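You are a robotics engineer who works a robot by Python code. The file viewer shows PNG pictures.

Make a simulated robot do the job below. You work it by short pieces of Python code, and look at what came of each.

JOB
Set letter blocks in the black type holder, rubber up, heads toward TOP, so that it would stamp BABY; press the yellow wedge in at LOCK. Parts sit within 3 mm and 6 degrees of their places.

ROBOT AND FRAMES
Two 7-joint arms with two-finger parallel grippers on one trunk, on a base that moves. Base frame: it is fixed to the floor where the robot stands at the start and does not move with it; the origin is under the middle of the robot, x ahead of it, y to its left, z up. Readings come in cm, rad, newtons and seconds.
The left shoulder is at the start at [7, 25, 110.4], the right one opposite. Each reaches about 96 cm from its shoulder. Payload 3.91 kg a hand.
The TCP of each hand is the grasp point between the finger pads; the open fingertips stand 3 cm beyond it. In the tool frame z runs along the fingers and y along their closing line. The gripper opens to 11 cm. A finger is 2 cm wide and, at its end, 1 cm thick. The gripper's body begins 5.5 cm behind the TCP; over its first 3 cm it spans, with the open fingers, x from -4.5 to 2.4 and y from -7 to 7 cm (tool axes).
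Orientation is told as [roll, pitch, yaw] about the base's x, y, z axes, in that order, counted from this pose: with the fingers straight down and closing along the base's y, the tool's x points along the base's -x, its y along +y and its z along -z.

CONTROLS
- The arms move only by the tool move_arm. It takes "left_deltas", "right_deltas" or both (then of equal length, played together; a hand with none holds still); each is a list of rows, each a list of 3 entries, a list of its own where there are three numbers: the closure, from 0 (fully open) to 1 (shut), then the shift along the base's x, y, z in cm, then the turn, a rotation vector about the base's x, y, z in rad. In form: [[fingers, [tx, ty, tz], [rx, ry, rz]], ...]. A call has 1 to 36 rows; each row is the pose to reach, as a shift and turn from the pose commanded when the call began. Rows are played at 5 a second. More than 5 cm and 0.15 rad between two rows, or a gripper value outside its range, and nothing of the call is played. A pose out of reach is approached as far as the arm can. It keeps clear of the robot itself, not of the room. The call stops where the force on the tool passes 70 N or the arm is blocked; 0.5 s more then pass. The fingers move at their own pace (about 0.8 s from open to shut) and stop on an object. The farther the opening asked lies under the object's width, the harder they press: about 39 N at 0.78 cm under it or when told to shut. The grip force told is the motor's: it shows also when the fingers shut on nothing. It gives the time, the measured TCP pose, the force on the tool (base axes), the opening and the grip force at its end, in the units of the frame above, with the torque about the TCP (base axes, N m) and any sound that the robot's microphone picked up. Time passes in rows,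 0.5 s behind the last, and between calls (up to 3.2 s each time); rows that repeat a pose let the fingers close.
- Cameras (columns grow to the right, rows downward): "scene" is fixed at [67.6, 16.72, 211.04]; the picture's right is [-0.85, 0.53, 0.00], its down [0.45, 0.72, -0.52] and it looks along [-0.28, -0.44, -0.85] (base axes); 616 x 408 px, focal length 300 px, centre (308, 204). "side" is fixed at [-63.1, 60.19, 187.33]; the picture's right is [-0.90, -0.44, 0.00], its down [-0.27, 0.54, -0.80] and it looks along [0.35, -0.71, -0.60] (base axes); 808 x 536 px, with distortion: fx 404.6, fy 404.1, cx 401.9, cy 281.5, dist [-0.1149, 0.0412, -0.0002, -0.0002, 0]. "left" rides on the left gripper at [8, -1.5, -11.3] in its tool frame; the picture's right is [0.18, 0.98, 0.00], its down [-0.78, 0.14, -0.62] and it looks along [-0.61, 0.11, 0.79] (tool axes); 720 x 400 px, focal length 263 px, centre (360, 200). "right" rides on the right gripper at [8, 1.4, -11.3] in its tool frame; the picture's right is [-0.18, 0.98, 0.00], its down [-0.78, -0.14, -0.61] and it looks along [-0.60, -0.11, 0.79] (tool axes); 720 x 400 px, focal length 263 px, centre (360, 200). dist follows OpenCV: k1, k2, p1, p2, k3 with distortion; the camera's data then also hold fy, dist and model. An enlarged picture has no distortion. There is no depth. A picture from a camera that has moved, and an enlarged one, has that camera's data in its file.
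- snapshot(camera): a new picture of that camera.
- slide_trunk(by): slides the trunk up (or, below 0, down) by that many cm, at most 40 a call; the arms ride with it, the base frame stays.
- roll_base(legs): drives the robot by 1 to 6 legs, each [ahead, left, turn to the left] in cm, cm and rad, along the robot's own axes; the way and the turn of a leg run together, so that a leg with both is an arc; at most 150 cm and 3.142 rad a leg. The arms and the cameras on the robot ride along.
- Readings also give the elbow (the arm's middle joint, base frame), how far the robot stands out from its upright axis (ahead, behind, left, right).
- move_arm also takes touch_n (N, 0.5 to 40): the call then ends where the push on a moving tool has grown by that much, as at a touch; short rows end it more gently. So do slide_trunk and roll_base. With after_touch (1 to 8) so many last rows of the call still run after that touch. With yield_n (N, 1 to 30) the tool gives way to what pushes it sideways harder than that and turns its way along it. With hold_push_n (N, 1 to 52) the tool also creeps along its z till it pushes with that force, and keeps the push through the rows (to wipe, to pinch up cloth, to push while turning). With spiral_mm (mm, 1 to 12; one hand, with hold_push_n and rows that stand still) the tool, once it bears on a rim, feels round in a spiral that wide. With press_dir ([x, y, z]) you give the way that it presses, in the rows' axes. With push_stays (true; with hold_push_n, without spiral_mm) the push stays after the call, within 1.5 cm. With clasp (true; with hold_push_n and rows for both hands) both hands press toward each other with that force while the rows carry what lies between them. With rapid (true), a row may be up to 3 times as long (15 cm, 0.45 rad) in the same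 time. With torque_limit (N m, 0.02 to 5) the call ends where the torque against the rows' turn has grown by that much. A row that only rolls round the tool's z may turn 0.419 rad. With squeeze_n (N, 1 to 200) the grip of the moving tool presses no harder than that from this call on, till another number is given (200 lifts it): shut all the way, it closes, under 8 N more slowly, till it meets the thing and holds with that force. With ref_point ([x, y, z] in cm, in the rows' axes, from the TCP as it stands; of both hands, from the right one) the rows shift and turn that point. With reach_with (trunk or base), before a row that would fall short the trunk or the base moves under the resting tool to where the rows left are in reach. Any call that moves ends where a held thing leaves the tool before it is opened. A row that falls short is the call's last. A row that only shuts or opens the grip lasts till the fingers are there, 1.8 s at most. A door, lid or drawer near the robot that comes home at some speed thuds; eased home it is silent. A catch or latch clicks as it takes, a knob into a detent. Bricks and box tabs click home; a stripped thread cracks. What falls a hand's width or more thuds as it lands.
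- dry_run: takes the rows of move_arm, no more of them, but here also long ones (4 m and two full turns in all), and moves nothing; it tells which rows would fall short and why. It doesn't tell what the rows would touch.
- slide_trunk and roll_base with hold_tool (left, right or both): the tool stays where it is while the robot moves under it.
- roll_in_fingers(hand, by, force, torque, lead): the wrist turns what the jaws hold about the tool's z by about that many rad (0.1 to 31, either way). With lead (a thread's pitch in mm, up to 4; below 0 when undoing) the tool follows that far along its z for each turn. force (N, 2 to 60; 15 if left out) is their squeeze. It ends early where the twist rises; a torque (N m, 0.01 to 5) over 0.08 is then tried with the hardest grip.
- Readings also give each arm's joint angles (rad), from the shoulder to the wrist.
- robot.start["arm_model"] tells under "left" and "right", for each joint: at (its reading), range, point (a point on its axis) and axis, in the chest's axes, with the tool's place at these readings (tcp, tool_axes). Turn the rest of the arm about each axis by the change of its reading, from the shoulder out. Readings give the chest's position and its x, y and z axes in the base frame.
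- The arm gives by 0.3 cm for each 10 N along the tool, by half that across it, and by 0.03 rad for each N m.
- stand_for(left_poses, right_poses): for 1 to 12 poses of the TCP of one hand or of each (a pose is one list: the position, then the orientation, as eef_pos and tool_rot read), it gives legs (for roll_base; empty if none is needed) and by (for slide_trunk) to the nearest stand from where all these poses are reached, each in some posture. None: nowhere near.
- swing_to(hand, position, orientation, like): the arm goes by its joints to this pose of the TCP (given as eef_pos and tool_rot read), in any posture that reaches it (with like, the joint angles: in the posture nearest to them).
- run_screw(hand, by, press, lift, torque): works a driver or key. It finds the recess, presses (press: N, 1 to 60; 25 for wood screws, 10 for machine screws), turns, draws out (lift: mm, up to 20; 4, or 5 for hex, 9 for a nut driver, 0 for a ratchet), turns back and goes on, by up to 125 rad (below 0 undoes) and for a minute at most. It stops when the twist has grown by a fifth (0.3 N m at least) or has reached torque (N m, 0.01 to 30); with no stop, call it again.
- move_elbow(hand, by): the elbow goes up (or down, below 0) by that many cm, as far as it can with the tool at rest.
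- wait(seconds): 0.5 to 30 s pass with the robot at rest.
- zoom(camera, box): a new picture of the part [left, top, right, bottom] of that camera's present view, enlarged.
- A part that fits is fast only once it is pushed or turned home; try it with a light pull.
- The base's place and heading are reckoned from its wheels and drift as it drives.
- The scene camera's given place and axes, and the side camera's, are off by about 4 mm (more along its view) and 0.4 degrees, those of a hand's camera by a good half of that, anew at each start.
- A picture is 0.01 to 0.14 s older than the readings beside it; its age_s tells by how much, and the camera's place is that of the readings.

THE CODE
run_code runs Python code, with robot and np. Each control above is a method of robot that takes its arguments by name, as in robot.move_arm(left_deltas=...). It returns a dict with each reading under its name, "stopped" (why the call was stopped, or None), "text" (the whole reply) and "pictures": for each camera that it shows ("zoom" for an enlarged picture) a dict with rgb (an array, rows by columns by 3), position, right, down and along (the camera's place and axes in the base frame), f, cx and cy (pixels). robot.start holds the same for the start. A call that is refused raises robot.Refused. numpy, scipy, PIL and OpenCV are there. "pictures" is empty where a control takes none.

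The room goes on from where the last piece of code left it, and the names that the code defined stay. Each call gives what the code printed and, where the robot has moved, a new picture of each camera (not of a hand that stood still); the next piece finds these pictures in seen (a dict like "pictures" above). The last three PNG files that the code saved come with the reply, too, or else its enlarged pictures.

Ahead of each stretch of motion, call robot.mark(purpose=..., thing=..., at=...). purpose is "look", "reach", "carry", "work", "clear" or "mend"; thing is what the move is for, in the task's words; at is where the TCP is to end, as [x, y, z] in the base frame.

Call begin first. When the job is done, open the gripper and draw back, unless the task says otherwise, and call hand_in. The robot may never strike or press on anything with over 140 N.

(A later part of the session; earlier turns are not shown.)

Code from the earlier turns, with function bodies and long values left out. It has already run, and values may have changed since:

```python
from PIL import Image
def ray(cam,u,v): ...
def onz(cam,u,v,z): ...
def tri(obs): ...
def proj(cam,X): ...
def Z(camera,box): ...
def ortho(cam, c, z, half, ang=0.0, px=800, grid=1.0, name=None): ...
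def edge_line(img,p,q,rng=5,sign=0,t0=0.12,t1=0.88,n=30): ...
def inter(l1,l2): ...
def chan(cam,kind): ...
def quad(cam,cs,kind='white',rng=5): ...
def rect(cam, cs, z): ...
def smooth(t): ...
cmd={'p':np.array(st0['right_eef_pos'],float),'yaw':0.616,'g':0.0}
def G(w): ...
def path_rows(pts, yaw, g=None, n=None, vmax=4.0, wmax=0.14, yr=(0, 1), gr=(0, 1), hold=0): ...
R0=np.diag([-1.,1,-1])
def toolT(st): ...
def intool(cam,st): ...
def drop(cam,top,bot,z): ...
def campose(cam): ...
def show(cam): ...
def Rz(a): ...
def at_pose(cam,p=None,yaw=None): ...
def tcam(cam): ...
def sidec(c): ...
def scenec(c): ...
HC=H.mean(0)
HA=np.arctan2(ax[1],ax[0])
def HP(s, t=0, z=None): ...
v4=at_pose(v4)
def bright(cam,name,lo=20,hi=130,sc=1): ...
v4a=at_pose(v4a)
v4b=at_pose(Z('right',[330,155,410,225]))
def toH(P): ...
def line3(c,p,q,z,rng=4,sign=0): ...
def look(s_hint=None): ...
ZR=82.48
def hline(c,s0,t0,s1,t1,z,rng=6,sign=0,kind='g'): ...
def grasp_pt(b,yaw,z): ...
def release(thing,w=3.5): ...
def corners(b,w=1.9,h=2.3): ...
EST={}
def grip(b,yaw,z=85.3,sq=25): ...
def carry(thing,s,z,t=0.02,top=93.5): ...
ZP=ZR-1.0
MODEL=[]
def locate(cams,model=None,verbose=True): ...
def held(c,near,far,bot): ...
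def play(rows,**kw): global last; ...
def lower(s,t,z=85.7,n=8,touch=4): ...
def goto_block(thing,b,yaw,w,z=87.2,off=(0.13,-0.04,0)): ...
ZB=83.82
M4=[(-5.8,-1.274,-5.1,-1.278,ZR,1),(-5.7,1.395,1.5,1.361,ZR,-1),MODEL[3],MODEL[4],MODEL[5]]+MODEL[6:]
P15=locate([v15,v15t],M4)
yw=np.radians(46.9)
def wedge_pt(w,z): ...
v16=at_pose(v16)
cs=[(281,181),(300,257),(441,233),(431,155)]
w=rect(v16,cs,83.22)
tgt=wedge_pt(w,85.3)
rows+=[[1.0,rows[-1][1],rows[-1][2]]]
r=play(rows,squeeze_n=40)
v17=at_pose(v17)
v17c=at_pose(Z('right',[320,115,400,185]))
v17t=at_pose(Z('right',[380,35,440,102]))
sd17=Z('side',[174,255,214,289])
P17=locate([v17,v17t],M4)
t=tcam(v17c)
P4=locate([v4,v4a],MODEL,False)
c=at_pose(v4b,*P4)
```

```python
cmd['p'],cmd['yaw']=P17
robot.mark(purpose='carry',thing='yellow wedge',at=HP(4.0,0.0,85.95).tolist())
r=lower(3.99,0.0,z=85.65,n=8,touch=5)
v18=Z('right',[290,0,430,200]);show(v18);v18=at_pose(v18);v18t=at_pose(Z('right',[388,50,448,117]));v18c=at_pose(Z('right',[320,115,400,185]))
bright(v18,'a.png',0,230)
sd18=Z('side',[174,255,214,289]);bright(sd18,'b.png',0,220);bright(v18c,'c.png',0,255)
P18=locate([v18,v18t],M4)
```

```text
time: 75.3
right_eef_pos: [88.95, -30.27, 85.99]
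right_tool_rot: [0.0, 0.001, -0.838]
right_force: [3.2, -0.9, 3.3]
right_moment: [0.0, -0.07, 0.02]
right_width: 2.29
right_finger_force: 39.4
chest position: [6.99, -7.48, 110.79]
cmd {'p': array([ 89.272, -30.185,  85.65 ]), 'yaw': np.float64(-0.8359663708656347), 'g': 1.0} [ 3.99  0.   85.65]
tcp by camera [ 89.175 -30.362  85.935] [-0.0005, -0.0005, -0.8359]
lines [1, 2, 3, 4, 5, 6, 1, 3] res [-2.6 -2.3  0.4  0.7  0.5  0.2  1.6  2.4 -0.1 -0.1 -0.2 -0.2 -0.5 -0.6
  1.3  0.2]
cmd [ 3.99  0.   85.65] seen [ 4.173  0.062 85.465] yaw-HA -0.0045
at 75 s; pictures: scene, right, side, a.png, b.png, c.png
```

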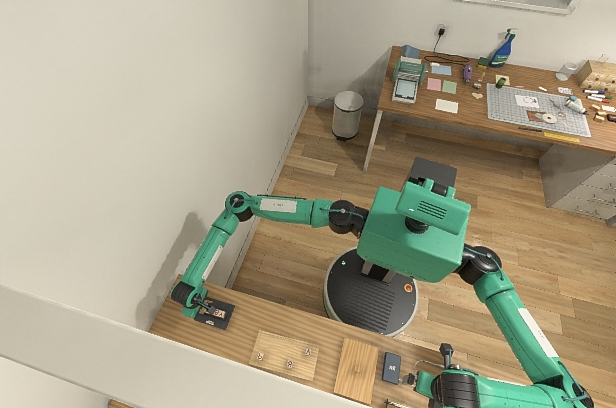

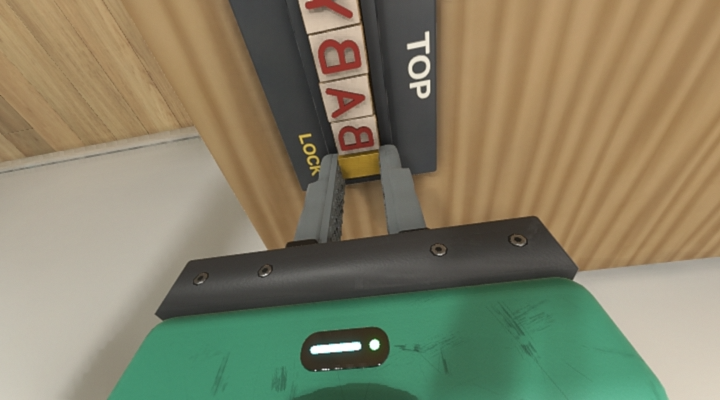

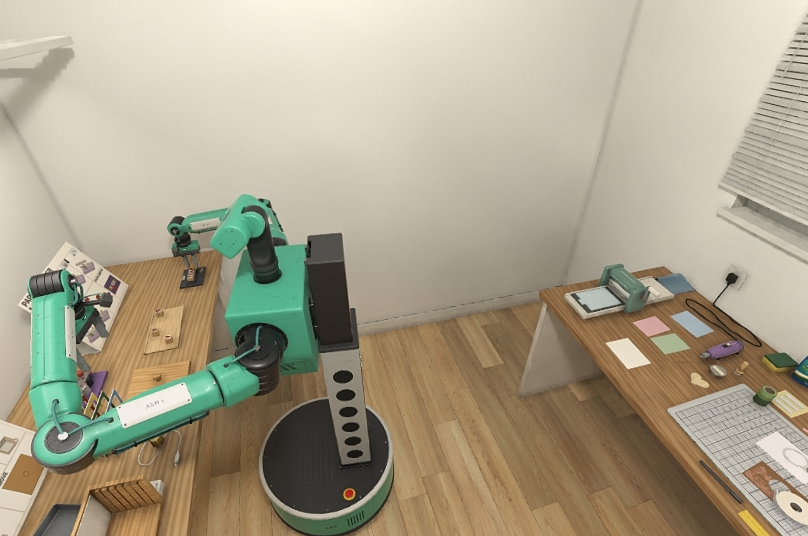

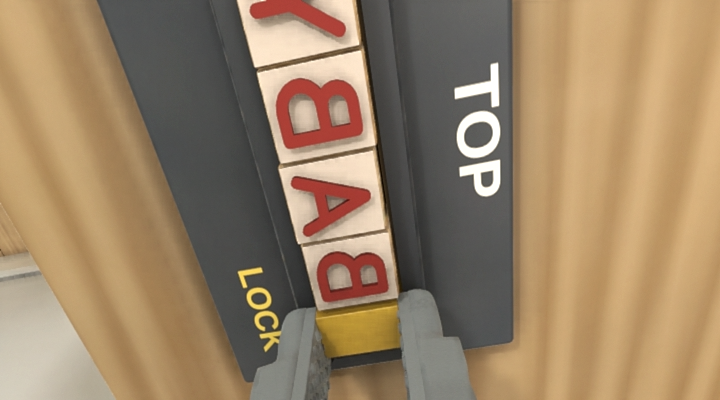

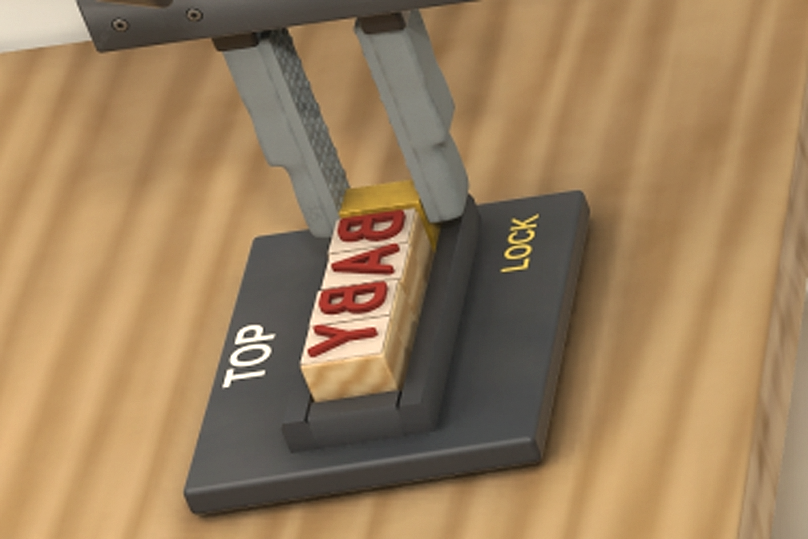

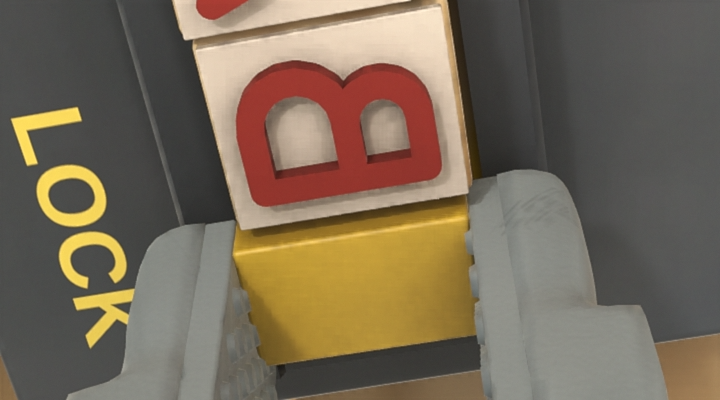

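```python
robot.mark(purpose='work',thing='yellow wedge',at=HP(4.0,0.0,85.85).tolist())
r=play([[1.0,[0,0,0],[0,0,0]]]*7,hold_push_n=20)
print(r['text'][-400:])
def wedge_look():
    a=Z('right',[290,0,430,200]);show(a);g=HP(4.0,0.03,85.9)
    a=at_pose(a,g);t=at_pose(Z('right',[388,22,448,110]),g);c=at_pose(Z('right',[320,115,400,185]),g)
    s=Z('side',[174,255,214,289]);bright(s,'b.png',0,220);bright(c,'c.png',0,255)
    return locate([a,t],M4),c
P19,v19c=wedge_look()
g=HP(4.0,0.03,85.9);locate([at_pose(v18,g)],M4);
```

```text
time: 76.9
right_eef_pos: [89.01, -30.16, 85.72]
right_tool_rot: [0.001, 0.002, -0.835]
right_force: [2.8, -2.3, 20.3]
right_mean force: [3.12, -2.03, 16.89]
right_moment: [-0.03, 0.03, 0.09]
right_width: 2.29
right_finger_force: 39.6
chest position: [6.92, -7.44, 110.61]
heard: snap
cmd {'p': array([ 89.272, -30.185,  85.65 ]), 'yaw': np.float64(-0.8359663708656347), 'g': 1.0} [ 3.99  0.   85.65]
1, -1.506, 1.351, -1.581, 1.456, -1.7]
right_elbow: [57.4, -49.77, 108.78]
right joints allow a turn about the tool's z of: [4.712, -1.222]
trunk travel left (down, up): [-53.9, 40.1]
robot x, y, heading: [6.92, -7.77, 0.613]
stands out: [60.0, 29.0, 54.5, 70.9]
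chest position: [6.92, -7.44, 110.61]
chest axes: [[0.8167, 0.577, -0.002], [-0.577, 0.8167, -0.0001], [0.0016, 0.0012, 1.0]]
heard: snap
tcp by camera [ 89.043 -30.33   85.884] [0.0026, 0.0015, -0.8377]
lines [1, 2, 3, 4, 5, 6, 1, 3, 5, 6] res [-0.3 -0.3  0.4  0.5  0.1  0.2  1.  -0.1 -0.  -0.1 -0.1 -0.1 -0.6 -0.4
  0.6  0.2  0.7  0.1 -0.3 -0.2]
cmd [ 4.    0.03 85.9 ] seen [ 4.169  0.009 85.861] yaw-HA -0.0039
lines [1, 2, 3, 4, 5, 6] res [-0.1 -0.3  0.1  0.   0.2  0.3  0.8 -0.3  0.3 -0.1  0.  -0.3]
cmd [ 4.    0.03 85.9 ] seen [ 4.107 -0.041 85.924] yaw-HA -0.0056
at 77 s; pictures: scene, side, b.png, c.png
```

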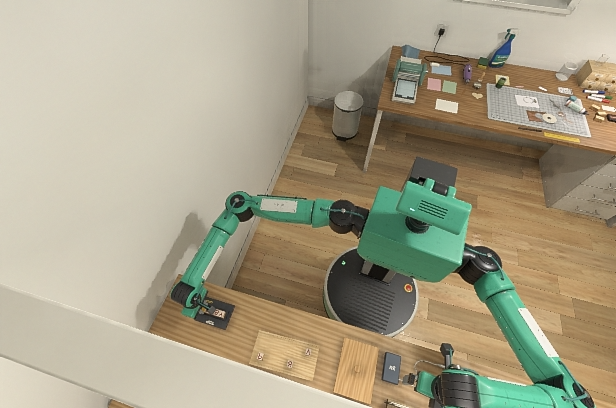

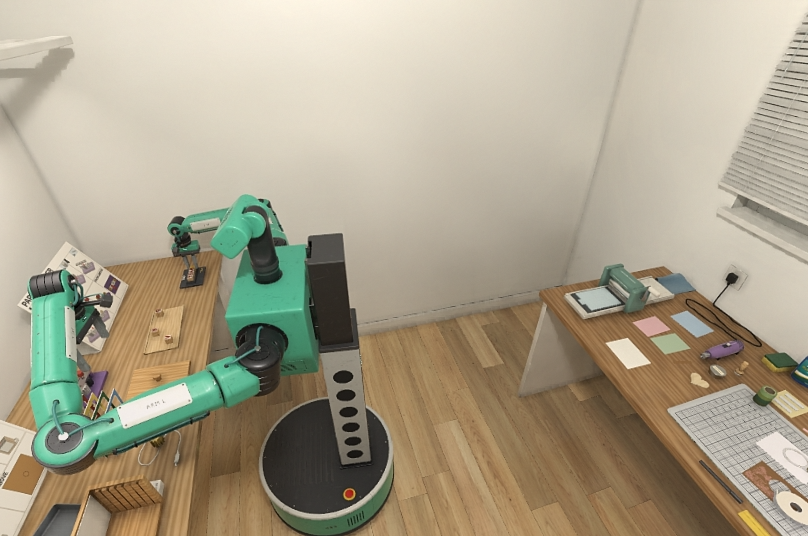

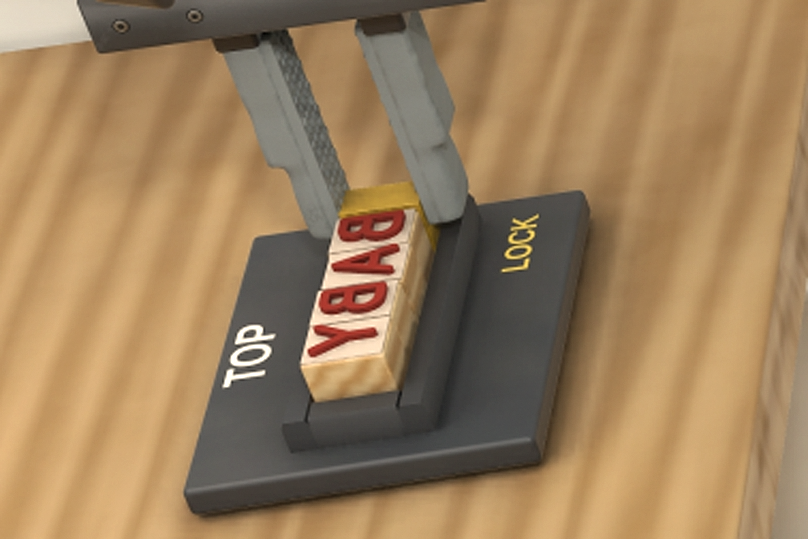

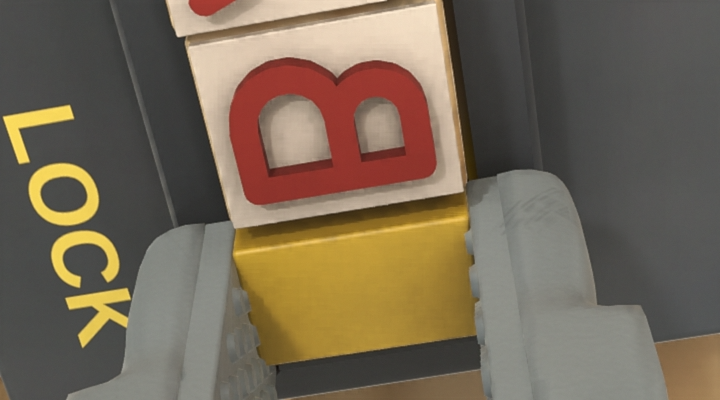

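```python
robot.mark(purpose='work',thing='yellow wedge',at=HP(4.1,0.0,86.0).tolist())
r=play([[1.0,[0,0,0.08],[0,0,0]],[1.0,[0,0,0.16],[0,0,0]],[1.0,[0,0,0.16],[0,0,0]],[1.0,[0,0,0.16],[0,0,0]]])
```

```text
time: 77.8
right_eef_pos: [88.99, -30.16, 85.72]
right_tool_rot: [0.006, 0.0, -0.838]
right_force: [5.9, -3.7, 17.9]
right_mean force: [5.31, -3.04, 17.98]
right_moment: [-0.09, 0.08, -0.03]
right_width: 2.29
right_finger_force: 39.1
chest position: [7.03, -7.56, 110.57]
cmd {'p': array([ 89.272, -30.185,  85.81 ]), 'yaw': np.float64(-0.8359663708656347), 'g': 1.0} [ 3.99  0.   85.81]
at 78 s; pictures: scene, side
```

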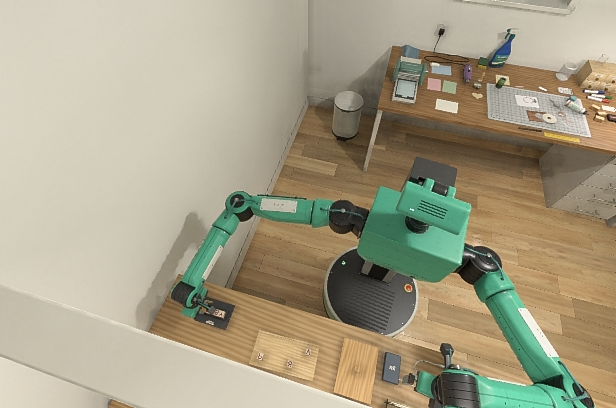

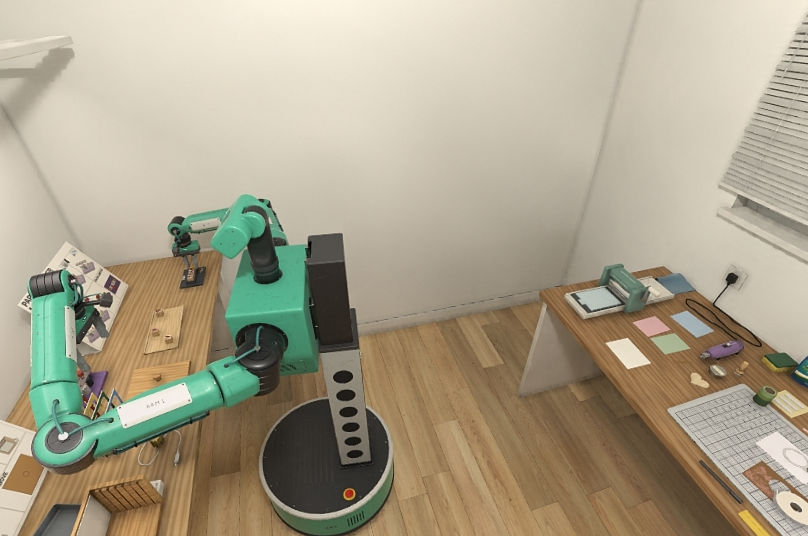

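```python
F=np.array(r['right_mean force']);tot=0
for i in range(4):
    d=np.array([F[0]*0.012,F[1]*0.012,(F[2]+3.5)*0.03]);tot+=d[2]
    r=play([[1.0,(d*k).tolist(),[0,0,0]] for k in ((0.35,0.7,1,1,1) if d[2]>0.3 else (1,1,1))])
    F=(np.array(r['right_force'])*2+np.array(r['right_mean force']))/3
    if F[2]<-2 or r['right_eef_pos'][2]>86.25 or r['stopped']: break
print(tot,F)
P20,v20c=wedge_look()
```

```text
time: 78.9
right_eef_pos: [89.01, -30.17, 85.72]
right_tool_rot: [0.003, 0.005, -0.837]
right_force: [1.0, 1.7, 3.6]
right_mean force: [0.44, 1.1, 3.26]
right_moment: [0.04, -0.01, -0.03]
right_width: 2.29
right_finger_force: 39.6
chest position: [7.12, -7.45, 110.63]
cmd {'p': array([ 89.336, -30.221,  86.454]), 'yaw': np.float64(-0.8359663708656347), 'g': 1.0} [ 4.06   0.022 86.454]
time: 79.6
right_eef_pos: [89.0, -30.17, 85.72]
right_tool_rot: [0.003, 0.003, -0.837]
right_force: [2.7, 0.2, -0.6]
right_mean force: [3.22, 0.58, -0.55]
right_moment: [0.05, -0.11, -0.02]
right_width: 2.29
right_finger_force: 39.0
chest position: [7.21, -7.45, 110.61]
cmd {'p': array([ 89.346, -30.203,  86.664]), 'yaw': np.float64(-0.8359663708656347), 'g': 1.0} [ 4.053  0.042 86.664]
time: 80.3
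right_eef_pos: [89.02, -30.16, 85.72]
right_tool_rot: [0.001, 0.005, -0.837]
right_force: [-1.4, 0.1, -3.6]
right_mean force: [-1.08, 0.08, -3.41]
right_moment: [0.02, -0.05, -0.01]
right_width: 2.29
right_finger_force: 38.6
chest position: [7.19, -7.46, 110.61]
cmd {'p': array([ 89.38 , -30.199,  86.752]), 'yaw': np.float64(-0.8359663708656347), 'g': 1.0} [ 4.074  0.07  86.752]
0.9415 [-1.293  0.093 -3.537]
tcp by camera [ 89.232 -30.329  85.838] [-0.0007, 0.0041, -0.8368]
lines [1, 2, 3, 4, 5, 6, 1, 3, 5, 6] res [-0.2 -0.3  0.2  0.3  0.3  0.   1.1  0.1 -0.   0.  -0.1 -0.1 -0.5 -0.2
  0.4  0.2  0.3 -0.1 -0.2 -0.1]
cmd [ 4.    0.03 85.9 ] seen [ 4.166  0.012 85.863] yaw-HA -0.0042
at 80 s; pictures: scene, side, b.png, c.png
```

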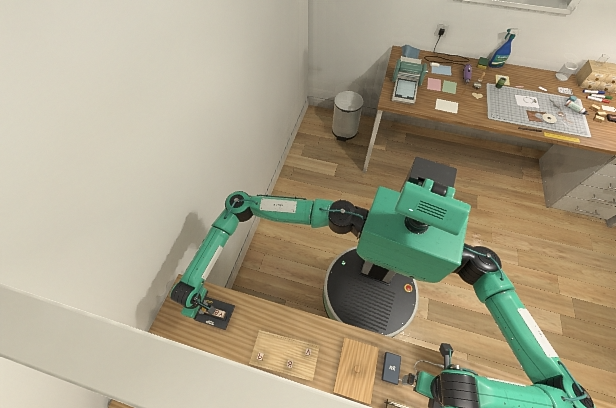

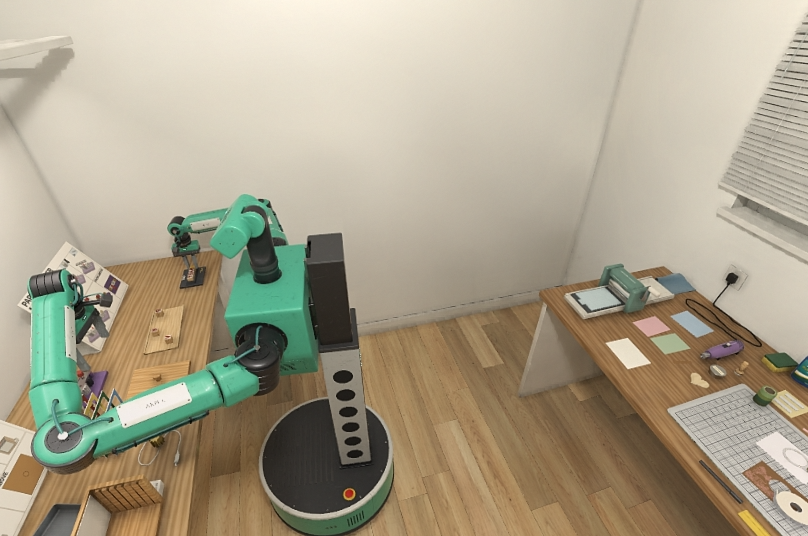

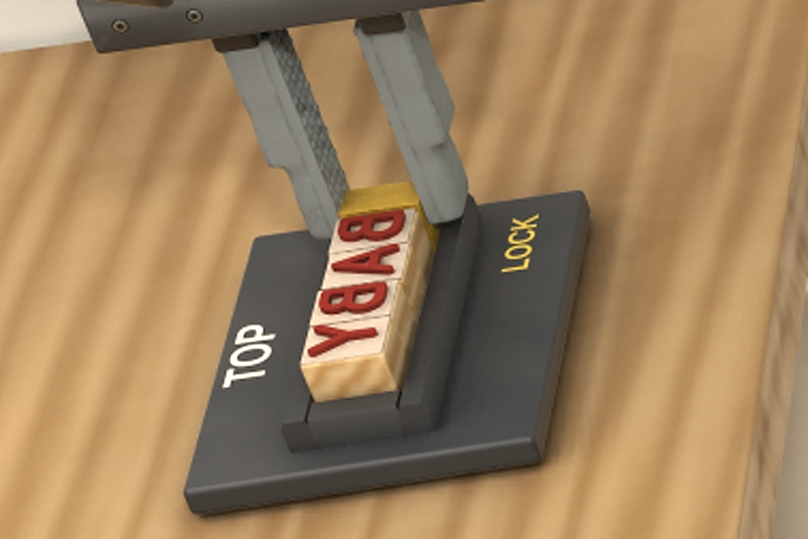

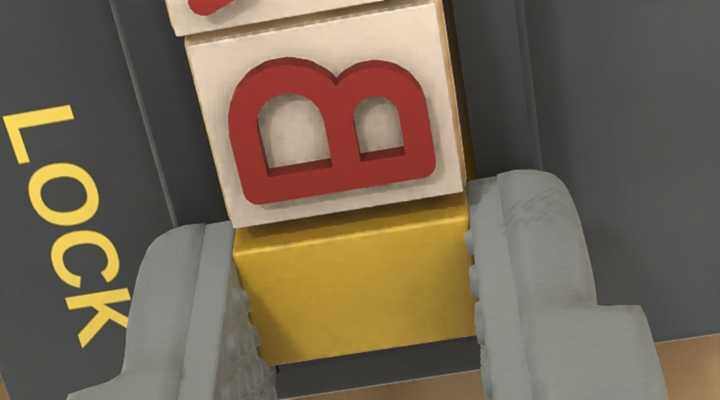

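```python
cmd['p']=P20[0]+np.array([0,0,0.1])
end=HP(1.0,-8,102)
robot.mark(purpose='clear',thing='yellow wedge',at=end.tolist())
r=play([[1.0,[0,0,-0.1],[0,0,0]],[G(4.5),[0,0,-0.1],[0,0,0]]])
assert r['right_width']>3.5
c=cmd['p']
play(path_rows([[c[0],c[1],94],[c[0],c[1],98],end],cmd['yaw'],G(9),vmax=4,gr=(0.2,0.8)))
scF=Z('scene',[190,293,240,333]);sdF=Z('side',[130,255,220,365])
f=robot.snapshot(camera='right')['pictures']['right'];u,v=proj(f,HP(0,0,83))
vF=at_pose(Z('right',[int(u-55),max(0,int(v-55)),int(u+55),int(v+55)]))
```

```text
time: 81.0
right_eef_pos: [89.13, -30.28, 85.83]
right_tool_rot: [0.001, 0.004, -0.837]
right_force: [-0.4, -0.1, 0.1]
right_moment: [-0.01, 0.01, -0.02]
right_width: 4.5
right_finger_force: 0.1
chest position: [7.12, -7.37, 110.73]
cmd {'p': array([ 89.399, -30.307,  85.863]), 'yaw': np.float64(-0.8359663708656347), 'g': 0.5909090909090908} [ 4.166  0.012 85.863]
time: 83.1
right_eef_pos: [81.09, -33.39, 101.86]
right_tool_rot: [0.003, -0.001, -0.835]
right_force: [-0.9, 0.0, 0.2]
right_moment: [0.02, 0.0, -0.03]
right_width: 8.98
right_finger_force: 0.0
chest position: [7.11, -7.38, 110.72]
cmd {'p': array([ 81.348, -33.37 , 102.   ]), 'yaw': np.float64(-0.8359663708656347), 'g': 0.18181818181818177} [  1.  -8. 102.]
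at 83 s; pictures: scene, right, side, 150_zoom.png, 151_zoom.png, 153_zoom.png
```

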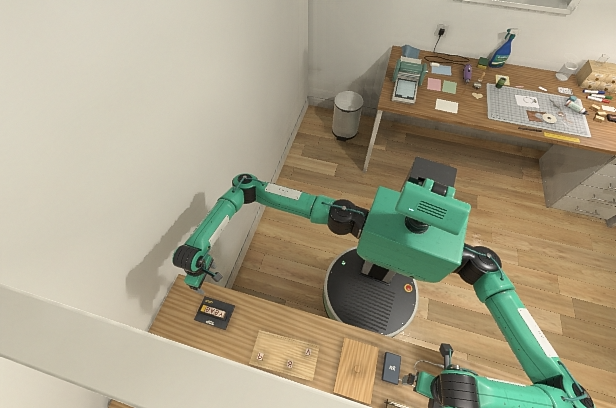

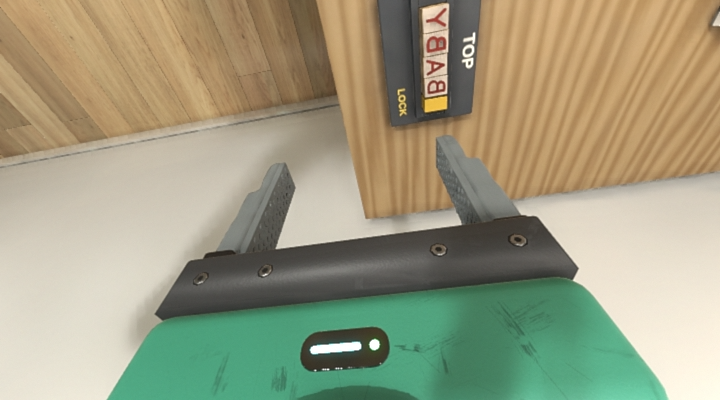

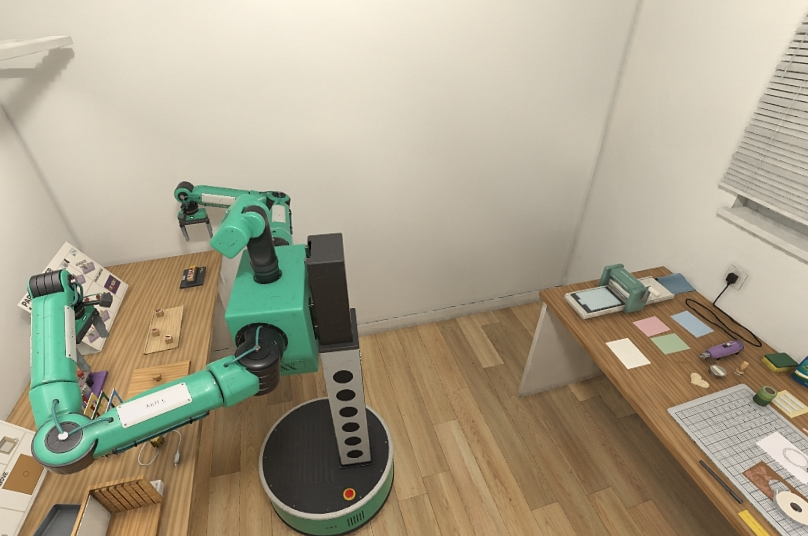

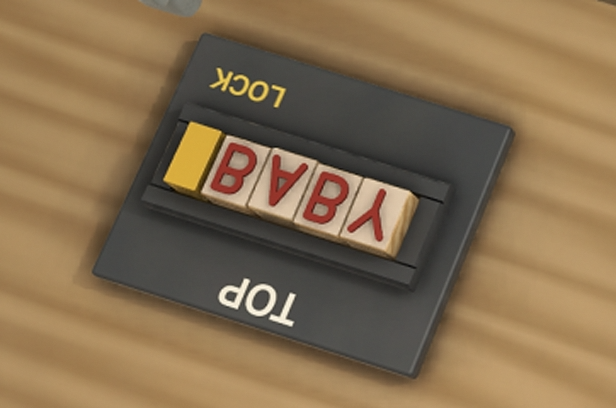

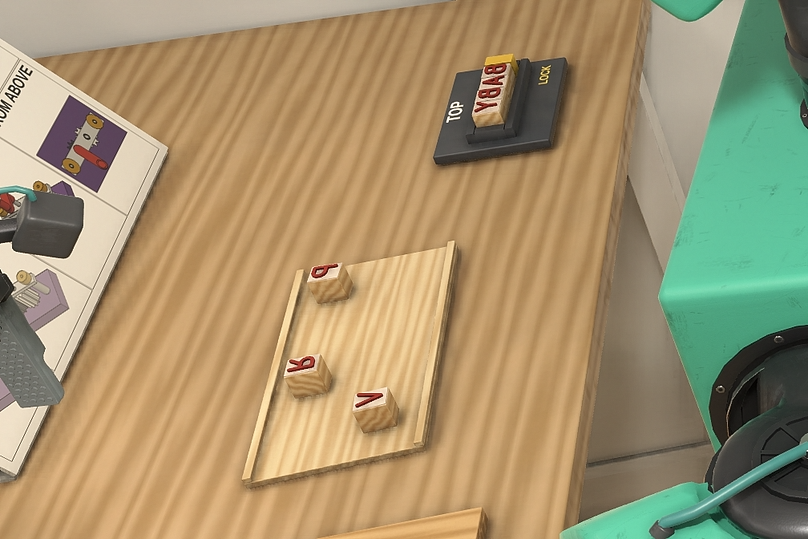

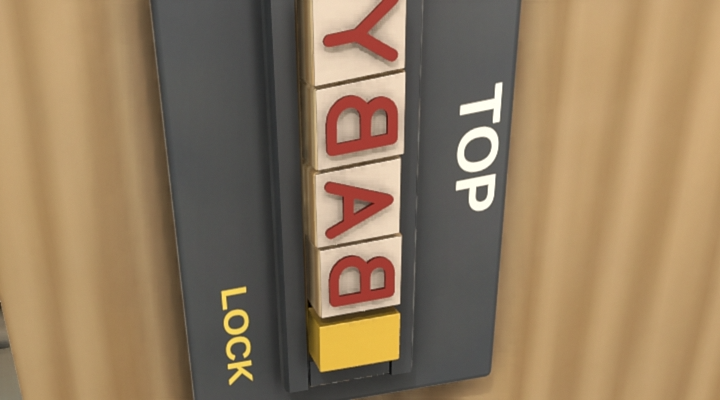

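```python
im=ortho(scenec(scF),HC,ZB-0.25,8,HA+np.pi/2,px=640,grid=0)
Image.fromarray(np.hstack([im,im[:,::-1]])).save('print.png')
c=scenec(scF)
for n,cs,k in [('wedge',[(190,121),(222,130),(197,191),(164,180)],'yellow'),('B',[(225,135),(267,147),(245,206),(202,193)],'white'),('A',[(272,147),(315,160),(292,219),(249,205)],'white'),('B',[(317,162),(361,176),(339,235),(295,221)],'white'),('Y',[(363,176),(408,189),(386,250),(341,236)],'white')]:
    e=rect(c,cs,ZB-0.25);print(n,toH(e[:3])[:2].round(2),'turn',round(e[5]-np.degrees(HA)-90,1))
```

```text
wedge [ 4.1  -0.16] turn 1.2
B [ 2.23 -0.08] turn 3.0
A [ 0.2  -0.15] turn 2.0
B [-1.84 -0.09] turn 2.7
Y [-3.86 -0.09] turn 2.8
at 83 s; pictures: print.png
```

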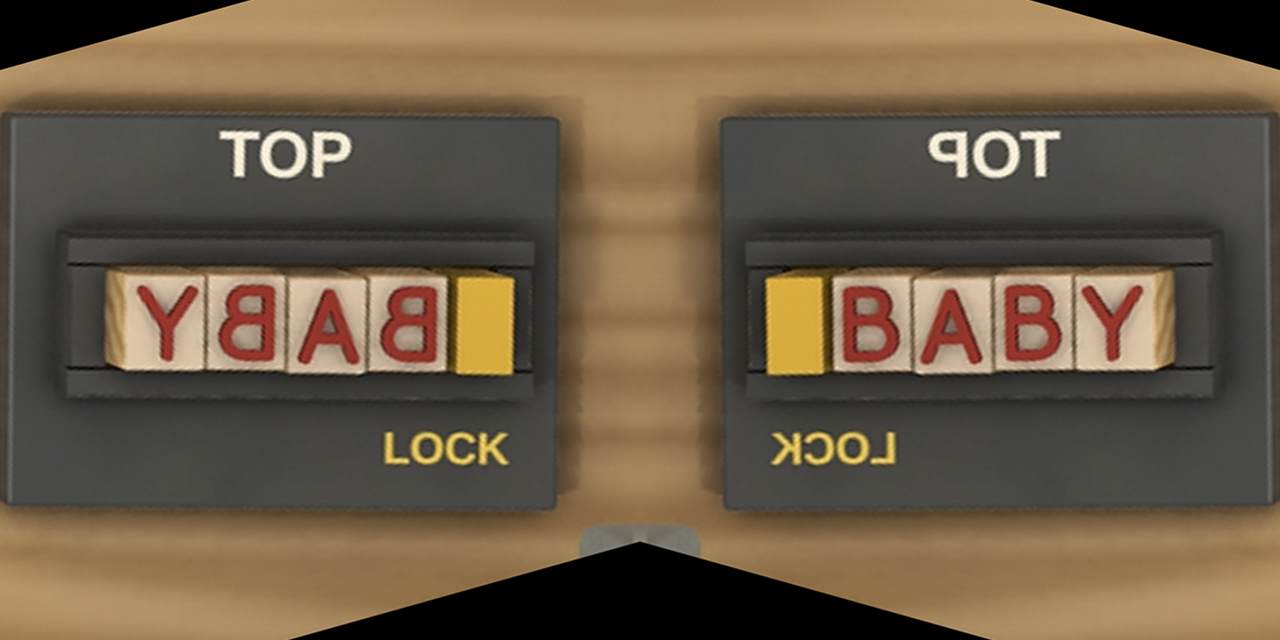

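Request:
hand_in()

```text
Handed in.
```

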